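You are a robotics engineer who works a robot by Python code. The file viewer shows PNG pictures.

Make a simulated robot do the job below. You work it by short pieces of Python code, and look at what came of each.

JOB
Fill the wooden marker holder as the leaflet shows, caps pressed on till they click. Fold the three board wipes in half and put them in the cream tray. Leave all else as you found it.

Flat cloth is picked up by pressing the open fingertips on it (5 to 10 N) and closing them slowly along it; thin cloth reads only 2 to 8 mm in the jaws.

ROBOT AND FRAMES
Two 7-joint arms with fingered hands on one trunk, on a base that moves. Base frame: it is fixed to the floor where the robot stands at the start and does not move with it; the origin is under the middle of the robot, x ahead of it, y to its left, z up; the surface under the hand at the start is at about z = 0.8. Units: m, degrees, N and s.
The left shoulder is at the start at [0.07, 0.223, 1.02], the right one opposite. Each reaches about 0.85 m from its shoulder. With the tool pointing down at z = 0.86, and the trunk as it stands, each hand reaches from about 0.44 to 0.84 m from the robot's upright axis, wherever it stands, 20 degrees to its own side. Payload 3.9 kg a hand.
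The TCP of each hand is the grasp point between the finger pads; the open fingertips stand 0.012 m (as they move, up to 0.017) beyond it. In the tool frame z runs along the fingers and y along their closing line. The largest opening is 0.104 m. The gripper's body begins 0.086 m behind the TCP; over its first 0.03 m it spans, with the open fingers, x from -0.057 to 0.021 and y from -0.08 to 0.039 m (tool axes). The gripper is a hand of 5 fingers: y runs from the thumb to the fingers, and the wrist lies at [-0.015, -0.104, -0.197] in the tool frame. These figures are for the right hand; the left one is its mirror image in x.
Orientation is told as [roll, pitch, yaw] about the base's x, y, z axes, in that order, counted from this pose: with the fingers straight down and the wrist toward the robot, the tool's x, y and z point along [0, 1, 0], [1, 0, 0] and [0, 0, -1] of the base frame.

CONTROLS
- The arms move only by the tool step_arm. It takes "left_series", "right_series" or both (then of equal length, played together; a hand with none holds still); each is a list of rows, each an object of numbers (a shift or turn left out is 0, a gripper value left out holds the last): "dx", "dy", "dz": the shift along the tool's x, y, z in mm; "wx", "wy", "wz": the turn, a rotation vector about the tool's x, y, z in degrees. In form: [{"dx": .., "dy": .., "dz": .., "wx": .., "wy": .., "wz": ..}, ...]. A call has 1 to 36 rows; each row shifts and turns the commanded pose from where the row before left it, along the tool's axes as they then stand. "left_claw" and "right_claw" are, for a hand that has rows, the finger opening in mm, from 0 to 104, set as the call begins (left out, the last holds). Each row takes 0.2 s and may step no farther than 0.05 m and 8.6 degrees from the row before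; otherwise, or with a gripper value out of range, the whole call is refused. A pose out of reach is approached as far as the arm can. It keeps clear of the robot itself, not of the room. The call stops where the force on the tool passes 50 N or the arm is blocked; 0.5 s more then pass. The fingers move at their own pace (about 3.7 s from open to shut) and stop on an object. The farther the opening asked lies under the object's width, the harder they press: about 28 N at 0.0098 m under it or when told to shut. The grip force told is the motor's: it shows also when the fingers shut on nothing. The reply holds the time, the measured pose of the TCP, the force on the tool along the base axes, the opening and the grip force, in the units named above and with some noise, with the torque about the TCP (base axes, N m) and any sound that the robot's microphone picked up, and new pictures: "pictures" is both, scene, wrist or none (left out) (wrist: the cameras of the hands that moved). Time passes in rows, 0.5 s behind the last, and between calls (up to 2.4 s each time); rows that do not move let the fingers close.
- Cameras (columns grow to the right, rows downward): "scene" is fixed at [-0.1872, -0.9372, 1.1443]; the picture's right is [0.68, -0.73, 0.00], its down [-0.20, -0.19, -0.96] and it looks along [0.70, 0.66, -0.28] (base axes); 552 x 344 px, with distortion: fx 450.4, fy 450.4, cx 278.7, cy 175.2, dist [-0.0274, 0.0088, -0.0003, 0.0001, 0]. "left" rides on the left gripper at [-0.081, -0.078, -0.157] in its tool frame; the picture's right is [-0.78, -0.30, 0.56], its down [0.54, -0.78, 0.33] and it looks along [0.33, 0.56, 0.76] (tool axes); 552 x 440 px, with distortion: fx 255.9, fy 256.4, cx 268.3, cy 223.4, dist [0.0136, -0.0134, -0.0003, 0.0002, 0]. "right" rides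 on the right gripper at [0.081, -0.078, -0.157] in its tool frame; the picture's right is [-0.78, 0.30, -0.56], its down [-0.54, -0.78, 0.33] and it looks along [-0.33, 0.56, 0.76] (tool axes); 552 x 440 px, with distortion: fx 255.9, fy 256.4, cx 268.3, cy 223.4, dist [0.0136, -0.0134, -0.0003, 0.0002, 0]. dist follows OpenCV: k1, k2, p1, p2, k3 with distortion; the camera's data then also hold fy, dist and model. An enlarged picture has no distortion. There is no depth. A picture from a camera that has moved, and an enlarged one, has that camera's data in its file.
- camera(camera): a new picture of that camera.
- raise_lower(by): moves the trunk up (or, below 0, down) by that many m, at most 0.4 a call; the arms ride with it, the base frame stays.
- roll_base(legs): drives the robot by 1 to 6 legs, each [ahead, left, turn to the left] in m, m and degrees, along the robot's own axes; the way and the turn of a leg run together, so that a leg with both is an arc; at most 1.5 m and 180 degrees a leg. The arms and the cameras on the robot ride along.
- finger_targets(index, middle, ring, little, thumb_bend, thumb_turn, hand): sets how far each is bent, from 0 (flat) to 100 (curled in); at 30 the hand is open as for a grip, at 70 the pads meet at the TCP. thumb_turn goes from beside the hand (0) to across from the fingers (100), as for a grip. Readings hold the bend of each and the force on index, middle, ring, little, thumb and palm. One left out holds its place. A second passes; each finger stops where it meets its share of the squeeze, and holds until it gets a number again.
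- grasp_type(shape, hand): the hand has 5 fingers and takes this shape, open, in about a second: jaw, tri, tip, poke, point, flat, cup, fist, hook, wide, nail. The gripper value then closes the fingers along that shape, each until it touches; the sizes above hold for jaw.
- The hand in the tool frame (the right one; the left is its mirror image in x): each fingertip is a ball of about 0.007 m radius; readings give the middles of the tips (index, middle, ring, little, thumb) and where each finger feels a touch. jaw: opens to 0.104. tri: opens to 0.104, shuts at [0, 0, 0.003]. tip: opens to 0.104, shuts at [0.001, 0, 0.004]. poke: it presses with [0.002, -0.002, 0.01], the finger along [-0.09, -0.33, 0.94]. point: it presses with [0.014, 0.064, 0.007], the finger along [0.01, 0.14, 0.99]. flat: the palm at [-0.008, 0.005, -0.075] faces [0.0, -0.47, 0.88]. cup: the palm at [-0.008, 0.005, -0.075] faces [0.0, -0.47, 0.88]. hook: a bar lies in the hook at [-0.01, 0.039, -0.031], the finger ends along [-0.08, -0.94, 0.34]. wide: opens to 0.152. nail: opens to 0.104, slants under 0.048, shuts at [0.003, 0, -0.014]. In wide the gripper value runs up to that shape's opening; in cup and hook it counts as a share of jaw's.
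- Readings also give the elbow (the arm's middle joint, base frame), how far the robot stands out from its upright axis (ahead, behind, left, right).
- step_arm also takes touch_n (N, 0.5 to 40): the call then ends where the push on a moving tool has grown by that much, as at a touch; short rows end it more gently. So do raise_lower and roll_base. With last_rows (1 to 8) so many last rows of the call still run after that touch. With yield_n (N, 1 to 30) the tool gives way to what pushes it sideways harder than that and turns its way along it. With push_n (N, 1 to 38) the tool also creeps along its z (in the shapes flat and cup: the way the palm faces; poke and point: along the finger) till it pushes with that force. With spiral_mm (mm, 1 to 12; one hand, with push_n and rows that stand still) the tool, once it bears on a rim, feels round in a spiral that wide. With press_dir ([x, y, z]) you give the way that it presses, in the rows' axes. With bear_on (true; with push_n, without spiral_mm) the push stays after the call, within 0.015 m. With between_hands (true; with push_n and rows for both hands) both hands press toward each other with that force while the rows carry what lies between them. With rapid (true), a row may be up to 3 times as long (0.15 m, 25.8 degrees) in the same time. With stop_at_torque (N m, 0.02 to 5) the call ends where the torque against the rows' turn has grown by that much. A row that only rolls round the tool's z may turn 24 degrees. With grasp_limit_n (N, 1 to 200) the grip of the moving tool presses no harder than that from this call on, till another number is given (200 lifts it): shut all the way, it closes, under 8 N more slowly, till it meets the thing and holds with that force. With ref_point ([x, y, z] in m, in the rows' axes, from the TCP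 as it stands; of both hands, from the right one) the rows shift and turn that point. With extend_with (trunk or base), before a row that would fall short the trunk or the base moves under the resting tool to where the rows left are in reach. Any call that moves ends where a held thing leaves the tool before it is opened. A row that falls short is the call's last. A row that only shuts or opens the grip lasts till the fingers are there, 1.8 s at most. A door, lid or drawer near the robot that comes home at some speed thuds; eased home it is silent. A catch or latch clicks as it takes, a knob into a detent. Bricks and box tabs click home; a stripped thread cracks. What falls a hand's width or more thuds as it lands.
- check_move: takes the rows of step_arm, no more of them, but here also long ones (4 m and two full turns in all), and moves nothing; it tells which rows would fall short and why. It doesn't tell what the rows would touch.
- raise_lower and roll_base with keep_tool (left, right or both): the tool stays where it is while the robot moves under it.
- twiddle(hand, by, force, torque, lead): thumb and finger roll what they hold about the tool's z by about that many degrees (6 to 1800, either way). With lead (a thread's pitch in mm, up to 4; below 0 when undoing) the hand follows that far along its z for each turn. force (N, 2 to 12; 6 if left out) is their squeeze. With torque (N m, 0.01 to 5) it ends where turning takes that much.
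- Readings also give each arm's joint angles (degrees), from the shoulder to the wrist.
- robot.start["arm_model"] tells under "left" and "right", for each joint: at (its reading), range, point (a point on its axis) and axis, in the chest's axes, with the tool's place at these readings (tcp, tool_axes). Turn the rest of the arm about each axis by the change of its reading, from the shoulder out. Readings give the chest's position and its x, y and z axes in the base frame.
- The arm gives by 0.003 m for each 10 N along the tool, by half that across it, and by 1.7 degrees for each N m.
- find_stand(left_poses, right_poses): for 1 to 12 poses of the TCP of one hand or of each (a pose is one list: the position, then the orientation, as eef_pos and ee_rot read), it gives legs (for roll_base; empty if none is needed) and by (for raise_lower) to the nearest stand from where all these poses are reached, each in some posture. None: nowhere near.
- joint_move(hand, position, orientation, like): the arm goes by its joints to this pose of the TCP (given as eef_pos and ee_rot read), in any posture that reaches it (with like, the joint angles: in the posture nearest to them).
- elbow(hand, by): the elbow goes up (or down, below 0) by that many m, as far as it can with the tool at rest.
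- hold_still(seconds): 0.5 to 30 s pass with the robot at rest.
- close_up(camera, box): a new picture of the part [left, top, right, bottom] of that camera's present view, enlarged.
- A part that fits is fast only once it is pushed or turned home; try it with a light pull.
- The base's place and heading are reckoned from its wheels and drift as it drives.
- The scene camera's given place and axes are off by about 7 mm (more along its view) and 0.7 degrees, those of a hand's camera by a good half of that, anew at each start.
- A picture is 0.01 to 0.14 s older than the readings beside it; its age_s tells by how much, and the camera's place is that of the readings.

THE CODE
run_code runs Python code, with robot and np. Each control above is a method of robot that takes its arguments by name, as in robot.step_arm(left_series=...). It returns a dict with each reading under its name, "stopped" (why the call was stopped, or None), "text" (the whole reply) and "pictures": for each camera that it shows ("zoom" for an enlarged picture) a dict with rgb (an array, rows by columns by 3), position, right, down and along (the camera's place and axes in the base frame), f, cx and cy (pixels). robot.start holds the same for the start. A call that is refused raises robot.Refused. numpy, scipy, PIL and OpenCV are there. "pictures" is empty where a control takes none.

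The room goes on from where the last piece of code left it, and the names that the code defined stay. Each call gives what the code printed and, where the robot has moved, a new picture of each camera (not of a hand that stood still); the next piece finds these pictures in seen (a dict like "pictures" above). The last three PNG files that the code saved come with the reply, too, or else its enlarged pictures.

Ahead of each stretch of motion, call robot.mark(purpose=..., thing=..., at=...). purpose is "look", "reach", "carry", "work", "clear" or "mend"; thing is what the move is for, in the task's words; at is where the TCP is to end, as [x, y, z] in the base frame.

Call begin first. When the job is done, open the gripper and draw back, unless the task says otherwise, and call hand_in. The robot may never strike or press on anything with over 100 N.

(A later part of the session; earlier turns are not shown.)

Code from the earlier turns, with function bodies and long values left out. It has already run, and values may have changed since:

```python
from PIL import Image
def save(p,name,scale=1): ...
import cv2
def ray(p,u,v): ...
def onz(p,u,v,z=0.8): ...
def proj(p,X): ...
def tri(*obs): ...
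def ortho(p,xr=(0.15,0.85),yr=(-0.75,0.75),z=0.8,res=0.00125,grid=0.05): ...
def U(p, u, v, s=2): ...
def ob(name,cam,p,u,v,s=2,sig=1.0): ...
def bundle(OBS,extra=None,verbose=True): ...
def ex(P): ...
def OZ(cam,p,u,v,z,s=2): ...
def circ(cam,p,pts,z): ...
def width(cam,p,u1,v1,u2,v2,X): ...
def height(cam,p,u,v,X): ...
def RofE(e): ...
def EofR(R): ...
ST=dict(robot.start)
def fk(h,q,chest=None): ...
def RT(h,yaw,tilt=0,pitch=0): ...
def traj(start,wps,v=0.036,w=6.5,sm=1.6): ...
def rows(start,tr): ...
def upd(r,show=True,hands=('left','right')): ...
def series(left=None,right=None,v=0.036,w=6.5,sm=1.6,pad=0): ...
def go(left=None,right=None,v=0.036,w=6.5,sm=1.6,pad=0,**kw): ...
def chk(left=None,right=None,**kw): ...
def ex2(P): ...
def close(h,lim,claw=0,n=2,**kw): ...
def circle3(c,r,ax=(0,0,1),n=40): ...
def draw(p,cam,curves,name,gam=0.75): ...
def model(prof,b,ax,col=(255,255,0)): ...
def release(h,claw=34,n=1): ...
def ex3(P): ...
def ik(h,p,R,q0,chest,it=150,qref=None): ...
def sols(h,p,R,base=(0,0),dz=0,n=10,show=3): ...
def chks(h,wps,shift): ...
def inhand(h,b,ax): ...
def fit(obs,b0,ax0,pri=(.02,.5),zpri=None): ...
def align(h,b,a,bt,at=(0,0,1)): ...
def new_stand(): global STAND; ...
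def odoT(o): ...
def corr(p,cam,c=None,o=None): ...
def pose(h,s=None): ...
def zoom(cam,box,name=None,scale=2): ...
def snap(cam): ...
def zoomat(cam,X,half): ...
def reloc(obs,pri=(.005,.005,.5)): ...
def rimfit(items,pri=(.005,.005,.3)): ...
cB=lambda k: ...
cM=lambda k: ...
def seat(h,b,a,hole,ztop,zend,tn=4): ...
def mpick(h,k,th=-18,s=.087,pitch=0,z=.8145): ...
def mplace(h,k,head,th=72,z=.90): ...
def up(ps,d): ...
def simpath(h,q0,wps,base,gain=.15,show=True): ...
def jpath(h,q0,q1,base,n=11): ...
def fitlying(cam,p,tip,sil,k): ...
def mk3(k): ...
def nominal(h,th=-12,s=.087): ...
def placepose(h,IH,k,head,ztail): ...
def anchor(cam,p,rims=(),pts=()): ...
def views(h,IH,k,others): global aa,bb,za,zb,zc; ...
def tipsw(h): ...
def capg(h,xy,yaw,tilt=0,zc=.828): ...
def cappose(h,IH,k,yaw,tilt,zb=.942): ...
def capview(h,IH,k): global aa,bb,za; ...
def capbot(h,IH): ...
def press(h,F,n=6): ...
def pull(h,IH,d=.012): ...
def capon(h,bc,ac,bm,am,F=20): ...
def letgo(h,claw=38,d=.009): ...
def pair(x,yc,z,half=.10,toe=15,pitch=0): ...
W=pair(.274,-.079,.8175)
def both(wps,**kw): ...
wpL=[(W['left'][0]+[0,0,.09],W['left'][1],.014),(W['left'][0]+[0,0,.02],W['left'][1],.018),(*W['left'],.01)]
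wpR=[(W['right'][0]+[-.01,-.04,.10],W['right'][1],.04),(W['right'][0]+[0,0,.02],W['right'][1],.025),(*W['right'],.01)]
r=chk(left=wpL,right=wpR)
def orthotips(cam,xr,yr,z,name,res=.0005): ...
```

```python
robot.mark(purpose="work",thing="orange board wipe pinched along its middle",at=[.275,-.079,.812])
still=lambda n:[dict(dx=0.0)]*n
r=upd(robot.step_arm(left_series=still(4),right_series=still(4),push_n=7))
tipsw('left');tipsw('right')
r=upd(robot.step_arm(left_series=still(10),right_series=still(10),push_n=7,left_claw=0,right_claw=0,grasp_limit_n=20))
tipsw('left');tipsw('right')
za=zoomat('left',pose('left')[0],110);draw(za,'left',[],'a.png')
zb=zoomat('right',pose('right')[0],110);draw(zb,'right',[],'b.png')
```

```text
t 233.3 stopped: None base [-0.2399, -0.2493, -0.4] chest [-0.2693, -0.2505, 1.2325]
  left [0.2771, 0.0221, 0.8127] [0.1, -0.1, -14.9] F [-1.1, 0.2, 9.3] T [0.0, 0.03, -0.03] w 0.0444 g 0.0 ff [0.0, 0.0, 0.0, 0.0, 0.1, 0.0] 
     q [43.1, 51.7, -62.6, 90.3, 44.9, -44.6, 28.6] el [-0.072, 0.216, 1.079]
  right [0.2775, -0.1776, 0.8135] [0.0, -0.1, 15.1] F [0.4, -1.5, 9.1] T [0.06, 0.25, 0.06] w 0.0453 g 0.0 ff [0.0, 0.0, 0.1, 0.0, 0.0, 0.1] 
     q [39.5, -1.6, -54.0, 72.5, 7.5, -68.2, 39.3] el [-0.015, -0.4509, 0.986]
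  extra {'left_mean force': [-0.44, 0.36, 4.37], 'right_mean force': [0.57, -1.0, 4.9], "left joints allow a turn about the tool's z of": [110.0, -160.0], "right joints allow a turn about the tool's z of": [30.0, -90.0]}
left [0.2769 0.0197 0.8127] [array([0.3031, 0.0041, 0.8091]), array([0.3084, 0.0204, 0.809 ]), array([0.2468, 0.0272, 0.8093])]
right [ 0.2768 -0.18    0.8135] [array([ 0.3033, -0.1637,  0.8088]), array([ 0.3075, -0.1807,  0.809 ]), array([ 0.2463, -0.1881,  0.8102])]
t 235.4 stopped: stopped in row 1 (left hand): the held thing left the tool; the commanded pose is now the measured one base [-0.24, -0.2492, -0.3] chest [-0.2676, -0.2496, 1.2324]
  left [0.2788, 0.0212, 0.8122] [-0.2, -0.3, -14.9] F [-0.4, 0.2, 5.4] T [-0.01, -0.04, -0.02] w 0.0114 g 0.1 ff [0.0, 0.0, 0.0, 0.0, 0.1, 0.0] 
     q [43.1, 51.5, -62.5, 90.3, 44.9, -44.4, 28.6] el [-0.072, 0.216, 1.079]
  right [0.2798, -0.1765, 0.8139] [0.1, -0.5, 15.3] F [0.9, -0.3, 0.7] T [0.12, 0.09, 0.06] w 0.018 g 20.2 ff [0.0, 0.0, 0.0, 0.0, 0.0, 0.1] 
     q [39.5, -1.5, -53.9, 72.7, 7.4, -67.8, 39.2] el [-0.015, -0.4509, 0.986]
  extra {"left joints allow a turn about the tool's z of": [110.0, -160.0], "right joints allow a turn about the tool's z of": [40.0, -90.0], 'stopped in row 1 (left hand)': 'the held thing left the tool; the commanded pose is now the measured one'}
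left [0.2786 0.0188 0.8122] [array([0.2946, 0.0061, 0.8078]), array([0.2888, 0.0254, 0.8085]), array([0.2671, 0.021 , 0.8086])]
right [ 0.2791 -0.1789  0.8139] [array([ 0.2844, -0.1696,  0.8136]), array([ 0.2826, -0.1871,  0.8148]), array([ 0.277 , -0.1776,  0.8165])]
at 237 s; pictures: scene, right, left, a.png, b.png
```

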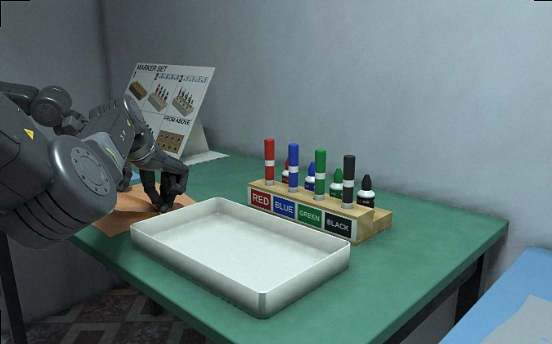

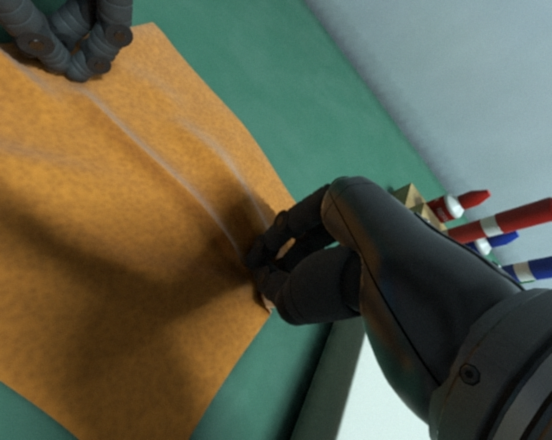

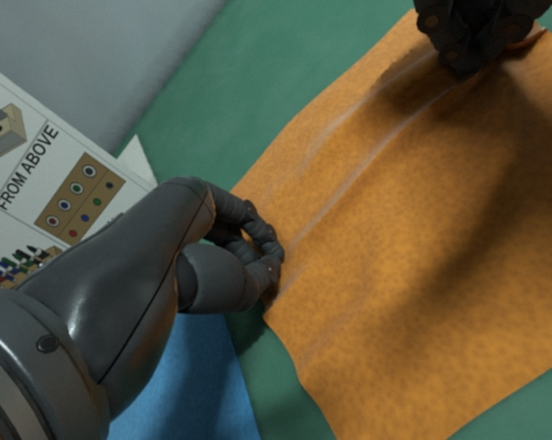

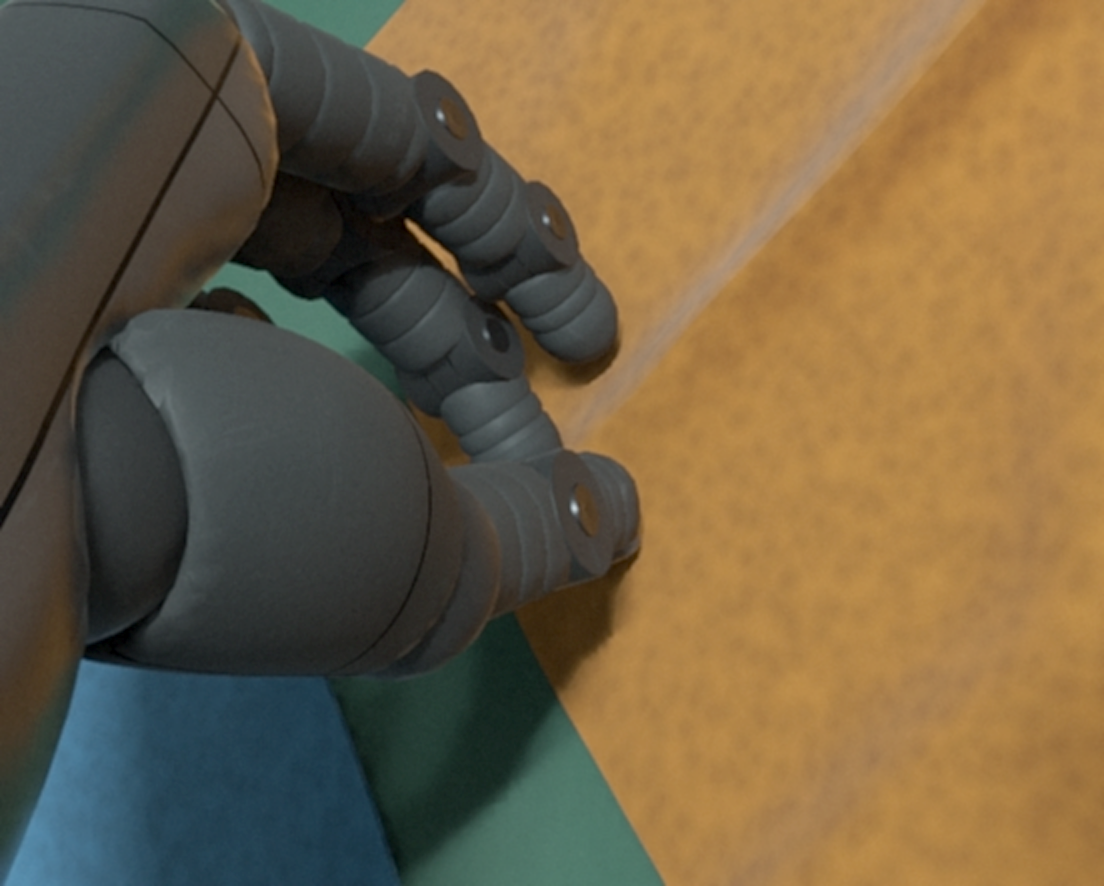

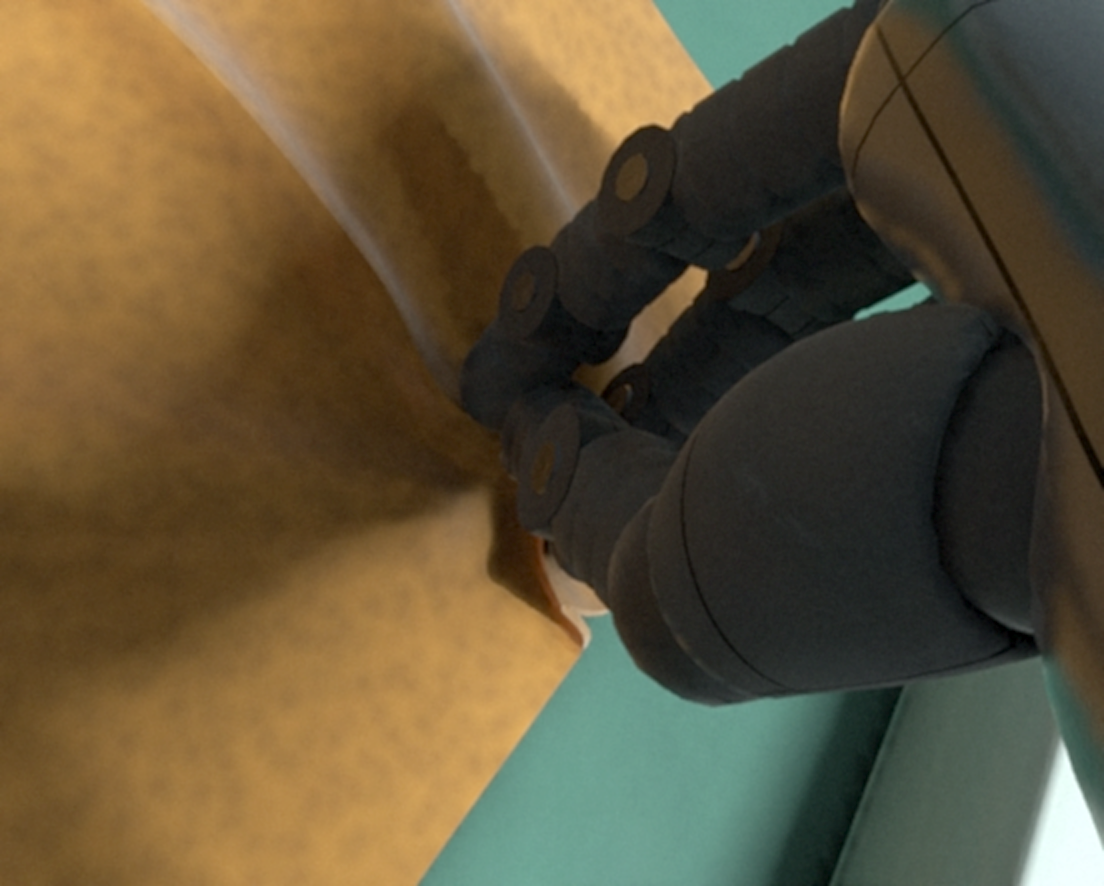

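```python
print(r['text'])
orthotips('left',(.1,.45),(-.27,.13),.802,'a.png');orthotips('right',(.1,.45),(-.27,.13),.802,'b.png')
zs=zoom('scene',[90,160,210,240]);draw(zs,'scene',[],'c.png',.6)
```

```text
time: 235.4
left_eef_pos: [0.2788, 0.0212, 0.8122]
left_ee_rot: [-0.2, -0.3, -14.9]
left_ft_force: [-0.4, 0.2, 5.4]
left_wrist_torque: [-0.01, -0.04, -0.02]
left_gripper_width: 0.0114
left_gripper_force: 0.1
left_shape: tri
left_bend: [61.0, 69.0, 95.0, 96.0, 67.0, 100.0]
left_finger forces: [0.0, 0.0, 0.0, 0.0, 0.1, 0.0]
left_fingertips: [[-0.0081, 0.0188, 0.0045], [0.009, 0.0082, 0.0037], [0.0258, -0.0069, -0.0544], [0.0356, -0.0085, -0.0619], [-0.0009, -0.0116, 0.0035]]
left_joint angles: [43.1, 51.5, -62.5, 90.3, 44.9, -44.4, 28.6]
left_elbow: [-0.072, 0.216, 1.079]
right_eef_pos: [0.2798, -0.1765, 0.8139]
right_ee_rot: [0.1, -0.5, 15.3]
right_ft_force: [0.9, -0.3, 0.7]
right_wrist_torque: [0.12, 0.09, 0.06]
right_gripper_width: 0.018
right_gripper_force: 20.2
right_shape: tri
right_bend: [71.0, 73.0, 97.0, 99.0, 85.0, 100.0]
right_finger forces: [0.0, 0.0, 0.0, 0.0, 0.0, 0.1]
right_fingertips: [[0.0075, 0.0076, 0.0004], [-0.0089, 0.0013, -0.0009], [-0.0247, -0.0069, -0.0589], [-0.0363, -0.0084, -0.0649], [0.0018, -0.0016, -0.0026]]
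right_joint angles: [39.5, -1.5, -53.9, 72.7, 7.4, -67.8, 39.2]
right_elbow: [-0.015, -0.4509, 0.986]
left joints allow a turn about the tool's z of: [110.0, -160.0]
right joints allow a turn about the tool's z of: [40.0, -90.0]
trunk travel left (down, up): [-0.347, 0.045]
robot x, y, heading: [-0.24, -0.2492, -0.3]
stands out: [0.57, 0.34, 0.55, 0.28]
chest position: [-0.2676, -0.2496, 1.2324]
chest axes: [[0.9999, -0.006, -0.0091], [0.006, 1.0, -0.0017], [0.0091, 0.0017, 1.0]]
stopped in row 1 (left hand): the held thing left the tool; the commanded pose is now the measured one
at 237 s; pictures: a.png, b.png, c.png
```

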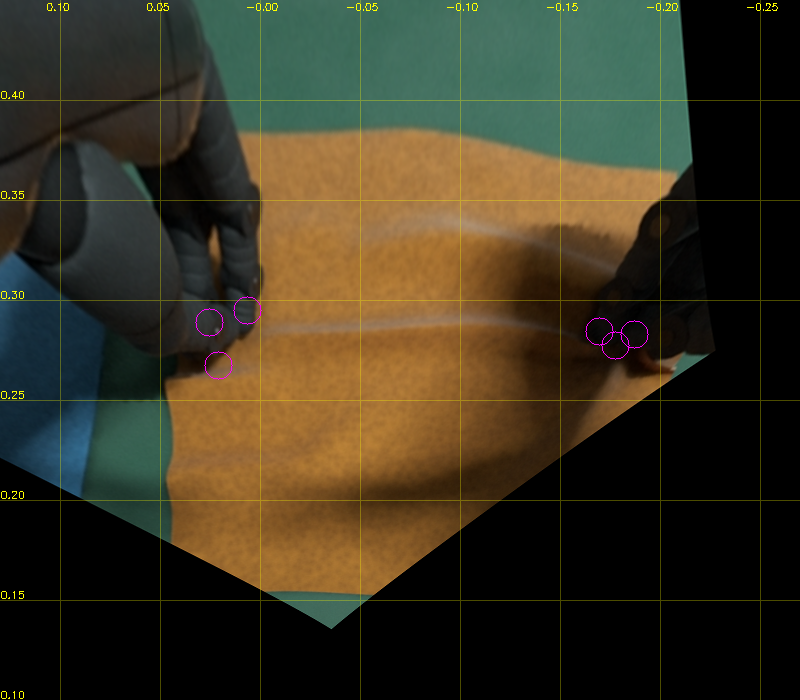

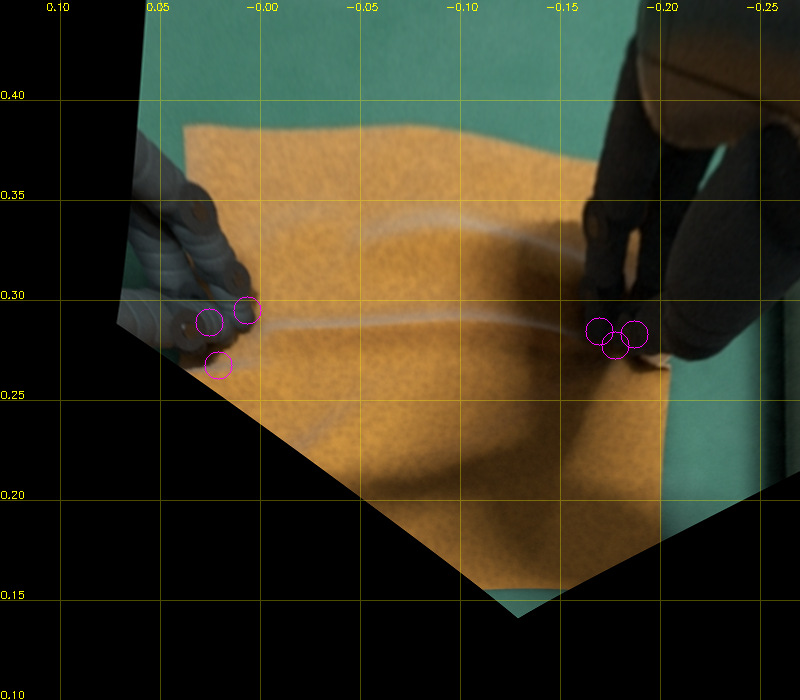

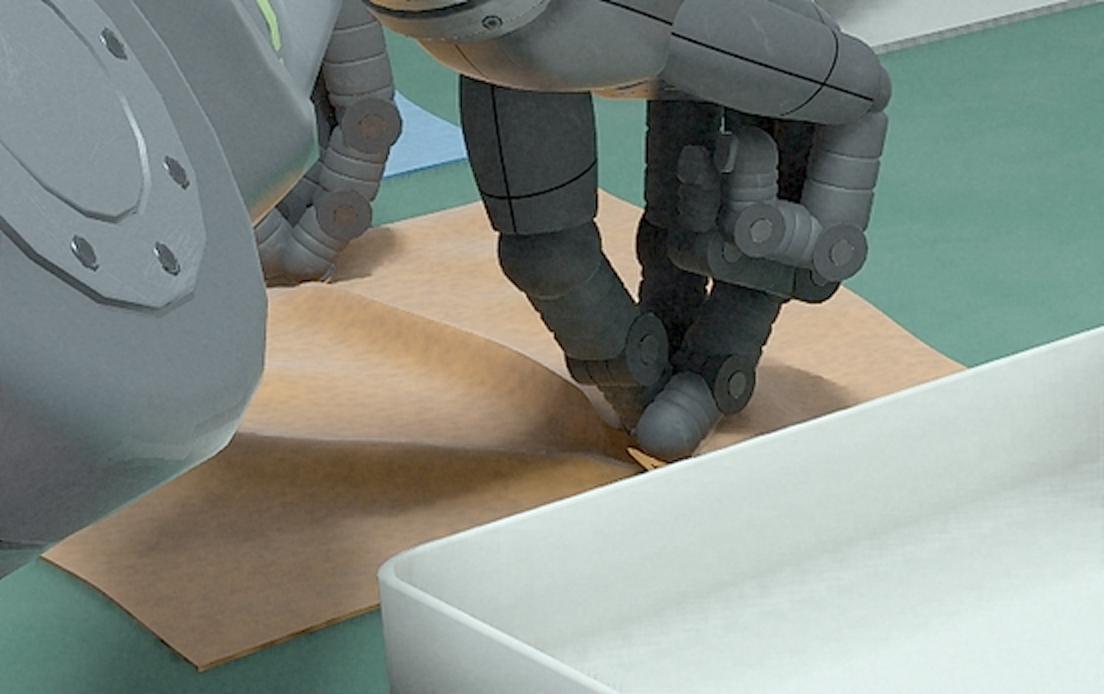

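```python
robot.mark(purpose="mend",thing="orange board wipe, left pinch",at=[.278,.02,.812])
r=upd(robot.step_arm(left_series=still(8),push_n=7,left_claw=0,grasp_limit_n=7.5))
tipsw('left');print(r['left_bend'])
za=zoomat('left',pose('left')[0],90);draw(za,'left',[],'a.png',.6)
zb=zoomat('right',pose('left')[0],60);draw(zb,'right',[],'b.png',.6)
zc=zoomat('left',pose('right')[0],60);draw(zc,'left',[],'c.png',.6)
```

```text
t 238.6 stopped: None base [-0.2399, -0.2492, -0.4] chest [-0.2681, -0.2497, 1.2325]
  left [0.2785, 0.0213, 0.8106] [-0.2, -0.4, -14.9] F [-1.2, 1.3, 6.5] T [-0.08, -0.09, -0.01] w 0.0009 g 7.2 ff [0.2, 0.1, 0.0, 0.0, 0.0, 0.0] 
     q [42.9, 51.5, -62.5, 90.1, 44.9, -44.0, 28.5] el [-0.0719, 0.215, 1.078]
  right [0.28, -0.176, 0.8161] [0.2, -0.6, 15.3] F [1.5, 0.5, 3.3] T [0.09, 0.07, 0.04] w 0.0 g 19.9 ff [0.1, 0.0, 0.0, 0.0, 0.0, 0.1] 
     q [39.6, -1.6, -53.8, 72.9, 7.4, -67.9, 39.2] el [-0.014, -0.451, 0.986]
  extra {'left_mean force': [-1.12, 1.42, 6.04], 'right_mean force': [1.51, 0.55, 3.3], "left joints allow a turn about the tool's z of": [110.0, -160.0]}
left [0.2783 0.0189 0.8106] [array([0.2902, 0.0073, 0.808 ]), array([0.2764, 0.0298, 0.81  ]), array([0.282 , 0.0156, 0.8103])]
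[67.0, 74.0, 100.0, 100.0, 70.0, 100.0]
at 239 s; pictures: scene, a.png, b.png, c.png
```

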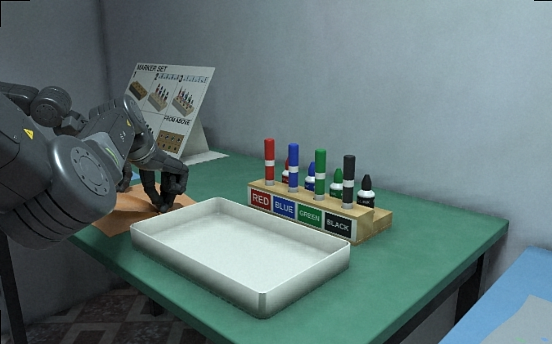

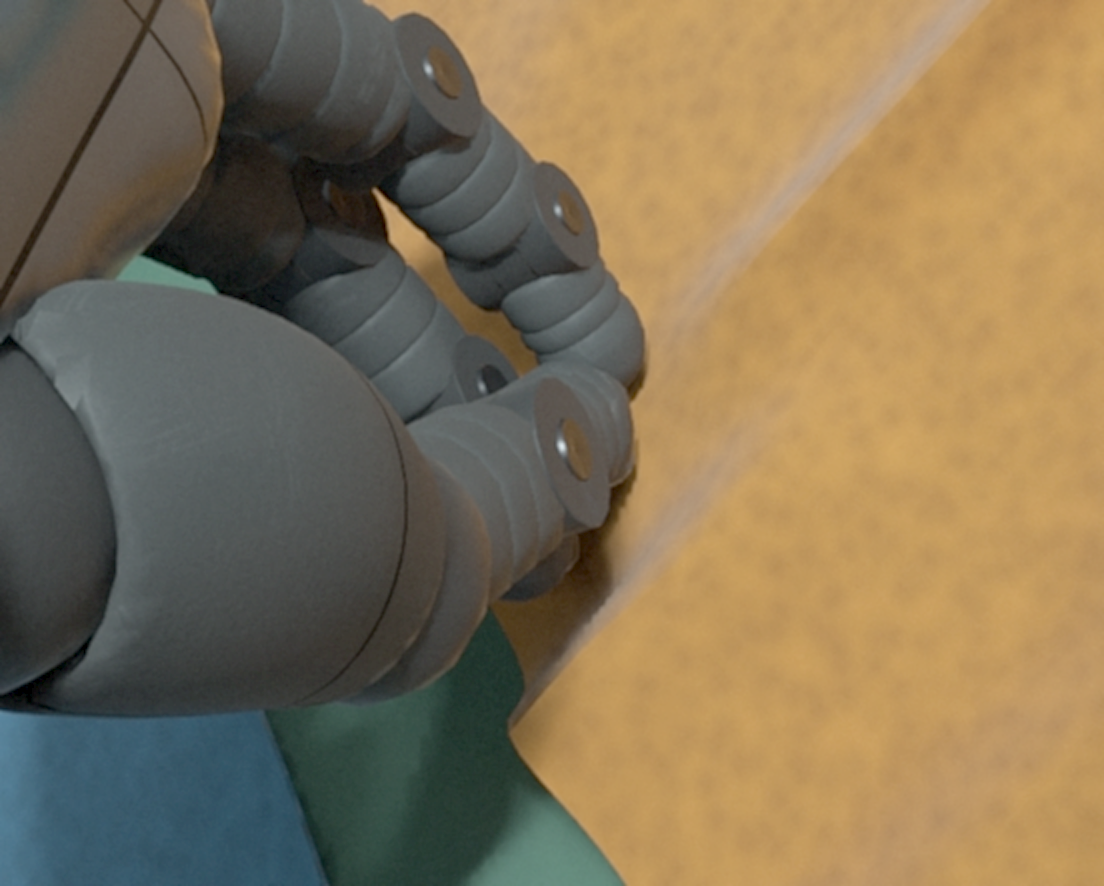

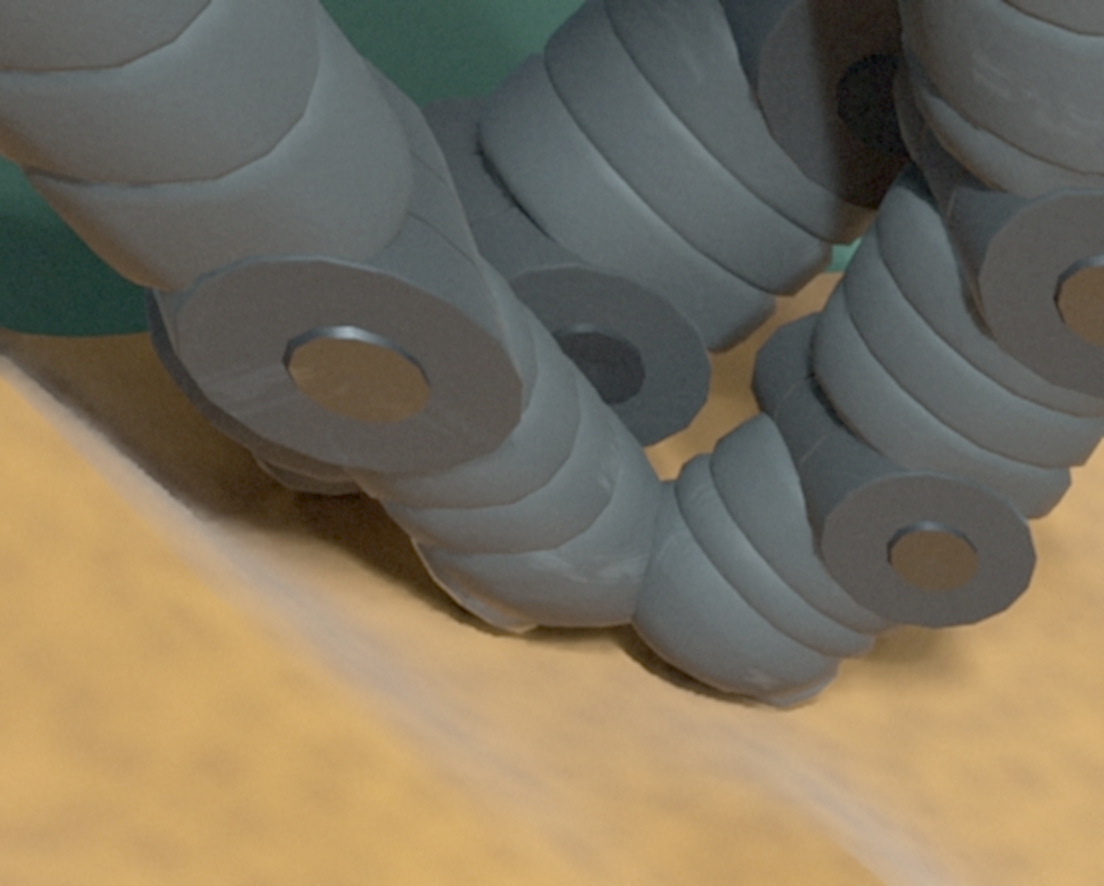

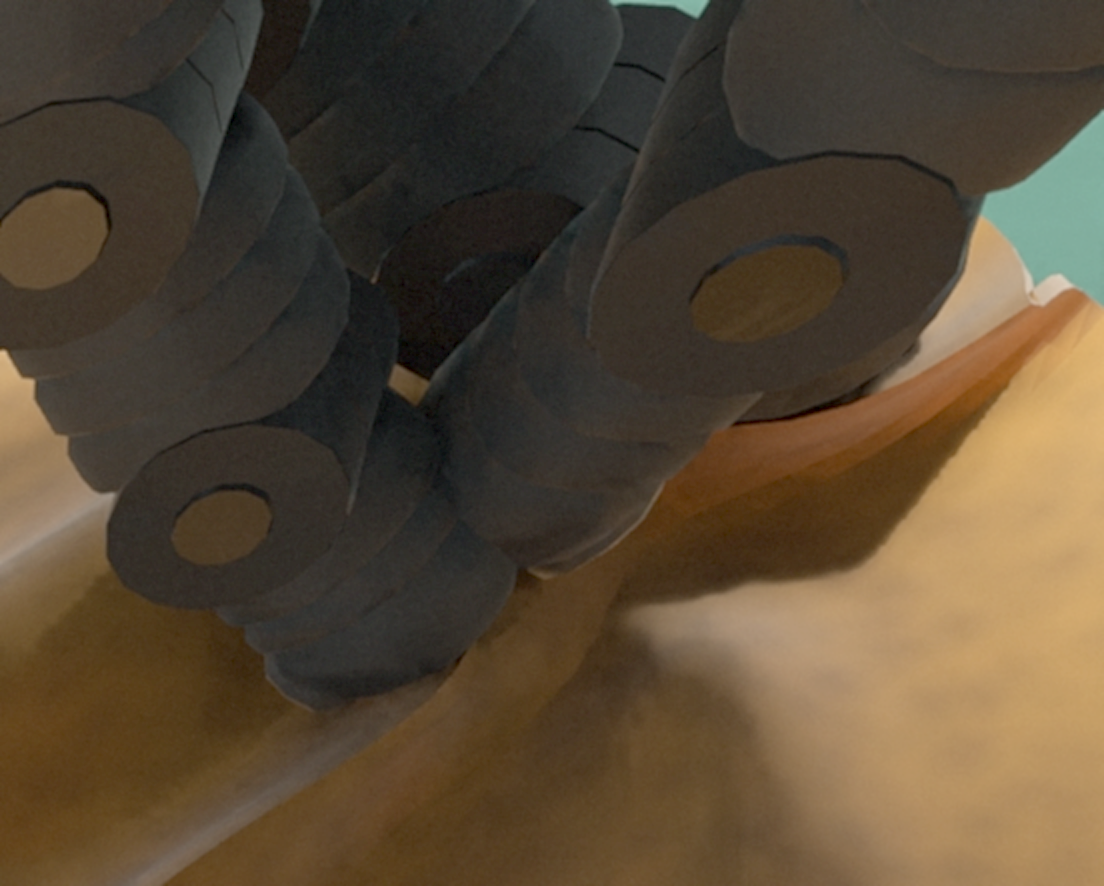

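```python
import inspect
from PIL import Image
for c in ['scene','left','right']:
    r=robot.camera(camera=c)
    p=list(r['pictures'].values())[0]
    im=Image.fromarray(p['rgb']); im=im.resize((im.width*2,im.height*2),Image.LANCZOS); im.save(f'now_{c}.png')
print(r['text'])
```

```text
taken
at 239 s; pictures: now_scene.png, now_left.png, now_right.png
```

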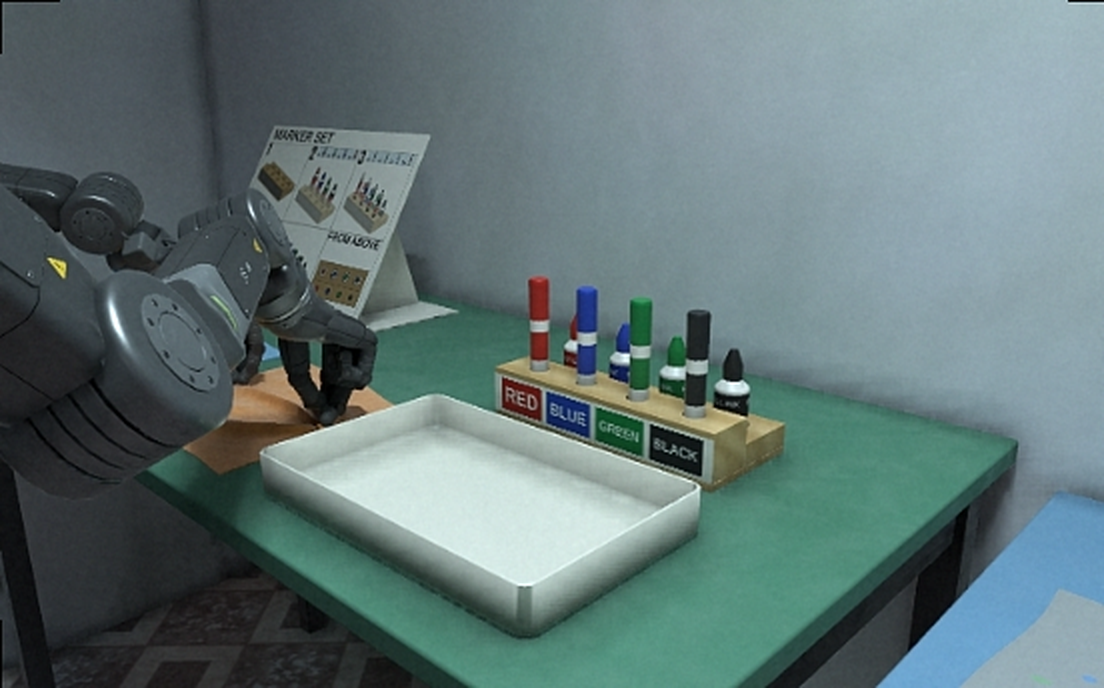

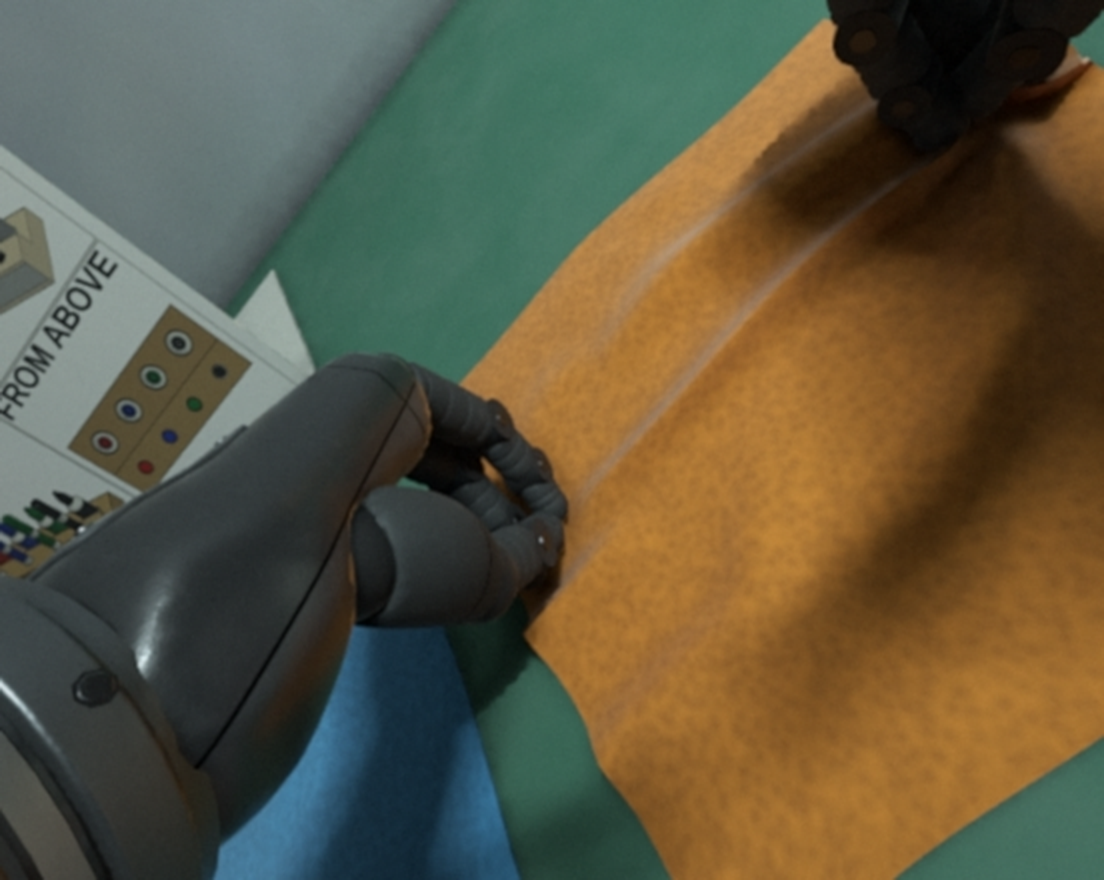

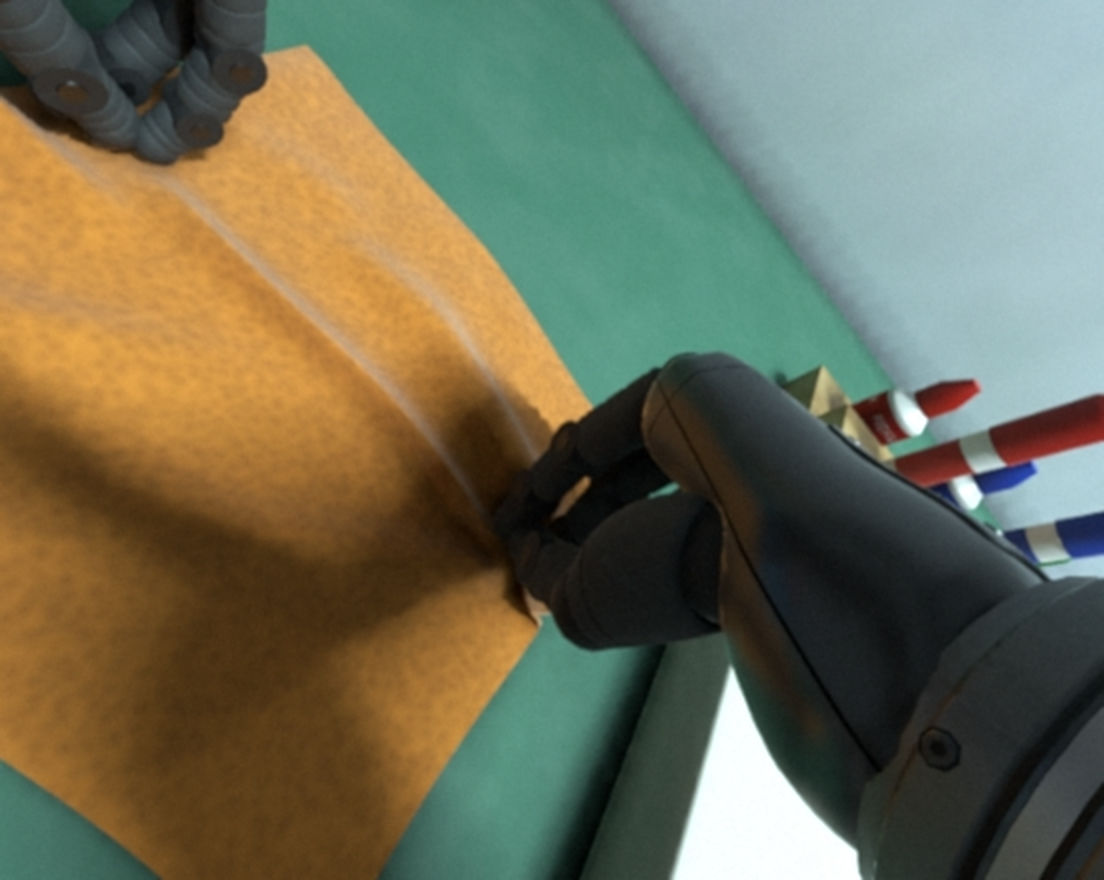

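```python
pl,Rl=pose('left');pr,Rr=pose('right')
robot.mark(purpose='carry',thing='orange board wipe',at=[float(pr[0]),float(pr[1]),0.845])
r=go(left=[(pl+[0,0,0.034],Rl)],right=[(pr+[0,0,0.034],Rr)],v=0.010)
tipsw('left');tipsw('right')
```

```text
t 240.1 stopped: None base [-0.2399, -0.2493, -0.4] chest [-0.2668, -0.2496, 1.2324]
  left [0.2783, 0.0211, 0.8404] [-0.1, 0.0, -14.9] F [-0.2, 0.2, -0.7] T [-0.04, -0.06, -0.03] w 0.0 g 2.8 ff [0.0, 0.0, 0.0, 0.0, 0.0, 0.1] 
     q [44.9, 53.3, -61.4, 94.0, 46.8, -48.2, 28.7] el [-0.072, 0.222, 1.09]
  right [0.2798, -0.1766, 0.8483] [0.1, -0.4, 15.3] F [0.3, -0.2, -0.4] T [0.05, 0.03, 0.02] w 0.0 g 3.2 ff [0.0, 0.0, 0.0, 0.0, 0.0, 0.0] 
     q [41.1, -1.3, -52.6, 77.3, 8.6, -73.4, 38.4] el [-0.008, -0.453, 0.992]
  extra {"left joints allow a turn about the tool's z of": [120.0, -180.0], "right joints allow a turn about the tool's z of": [40.0, -100.0]}
left [0.2781 0.0187 0.8404] [array([0.2914, 0.006 , 0.8363]), array([0.2763, 0.0284, 0.8398]), array([0.2827, 0.0148, 0.8407])]
right [ 0.2791 -0.179   0.8483] [array([ 0.2816, -0.169 ,  0.8451]), array([ 0.2736, -0.1907,  0.8505]), array([ 0.2822, -0.1778,  0.8503])]
at 240 s; pictures: scene, right, left
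```

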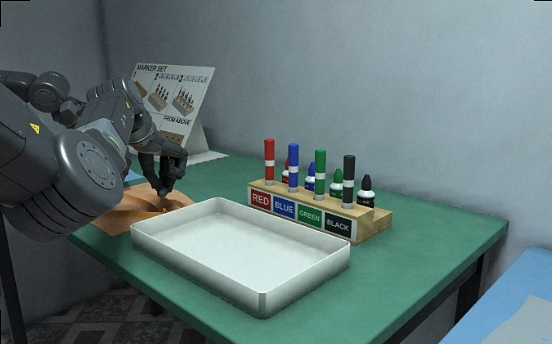

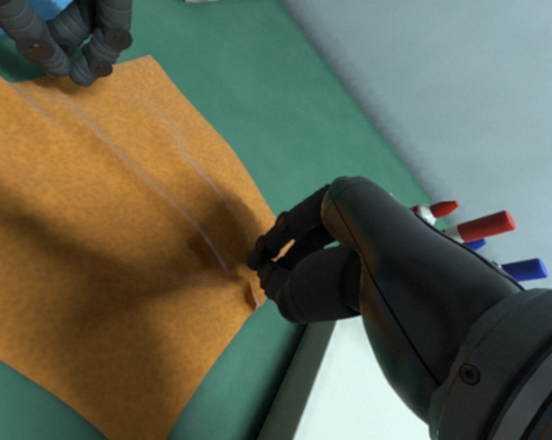

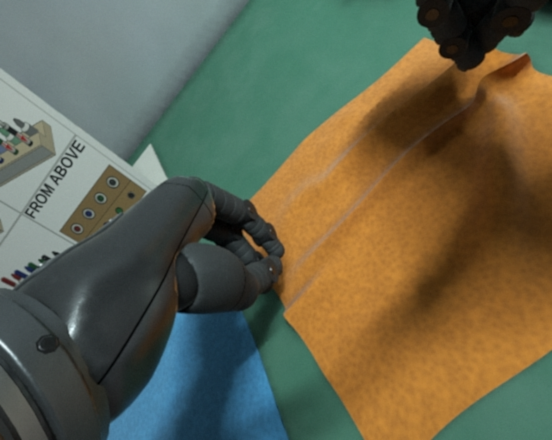

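```python
a=ortho(corr(snap('left'),'left'),xr=(0.12,0.44),yr=(-0.24,0.08),z=0.803,res=.0005)
b=ortho(corr(snap('right'),'right'),xr=(0.12,0.44),yr=(-0.24,0.08),z=0.803,res=.0005)
Image.fromarray(np.hstack([a,b])).save('o1.png')
p=zoomat('left',np.array([0.28,-0.18,0.81]),70);save(p,'z1.png',2)
p=zoomat('scene',np.array([0.27,-0.14,0.81]),60);save(p,'z2.png',2)
```

```text
at 240 s; pictures: o1.png, z1.png, z2.png
```

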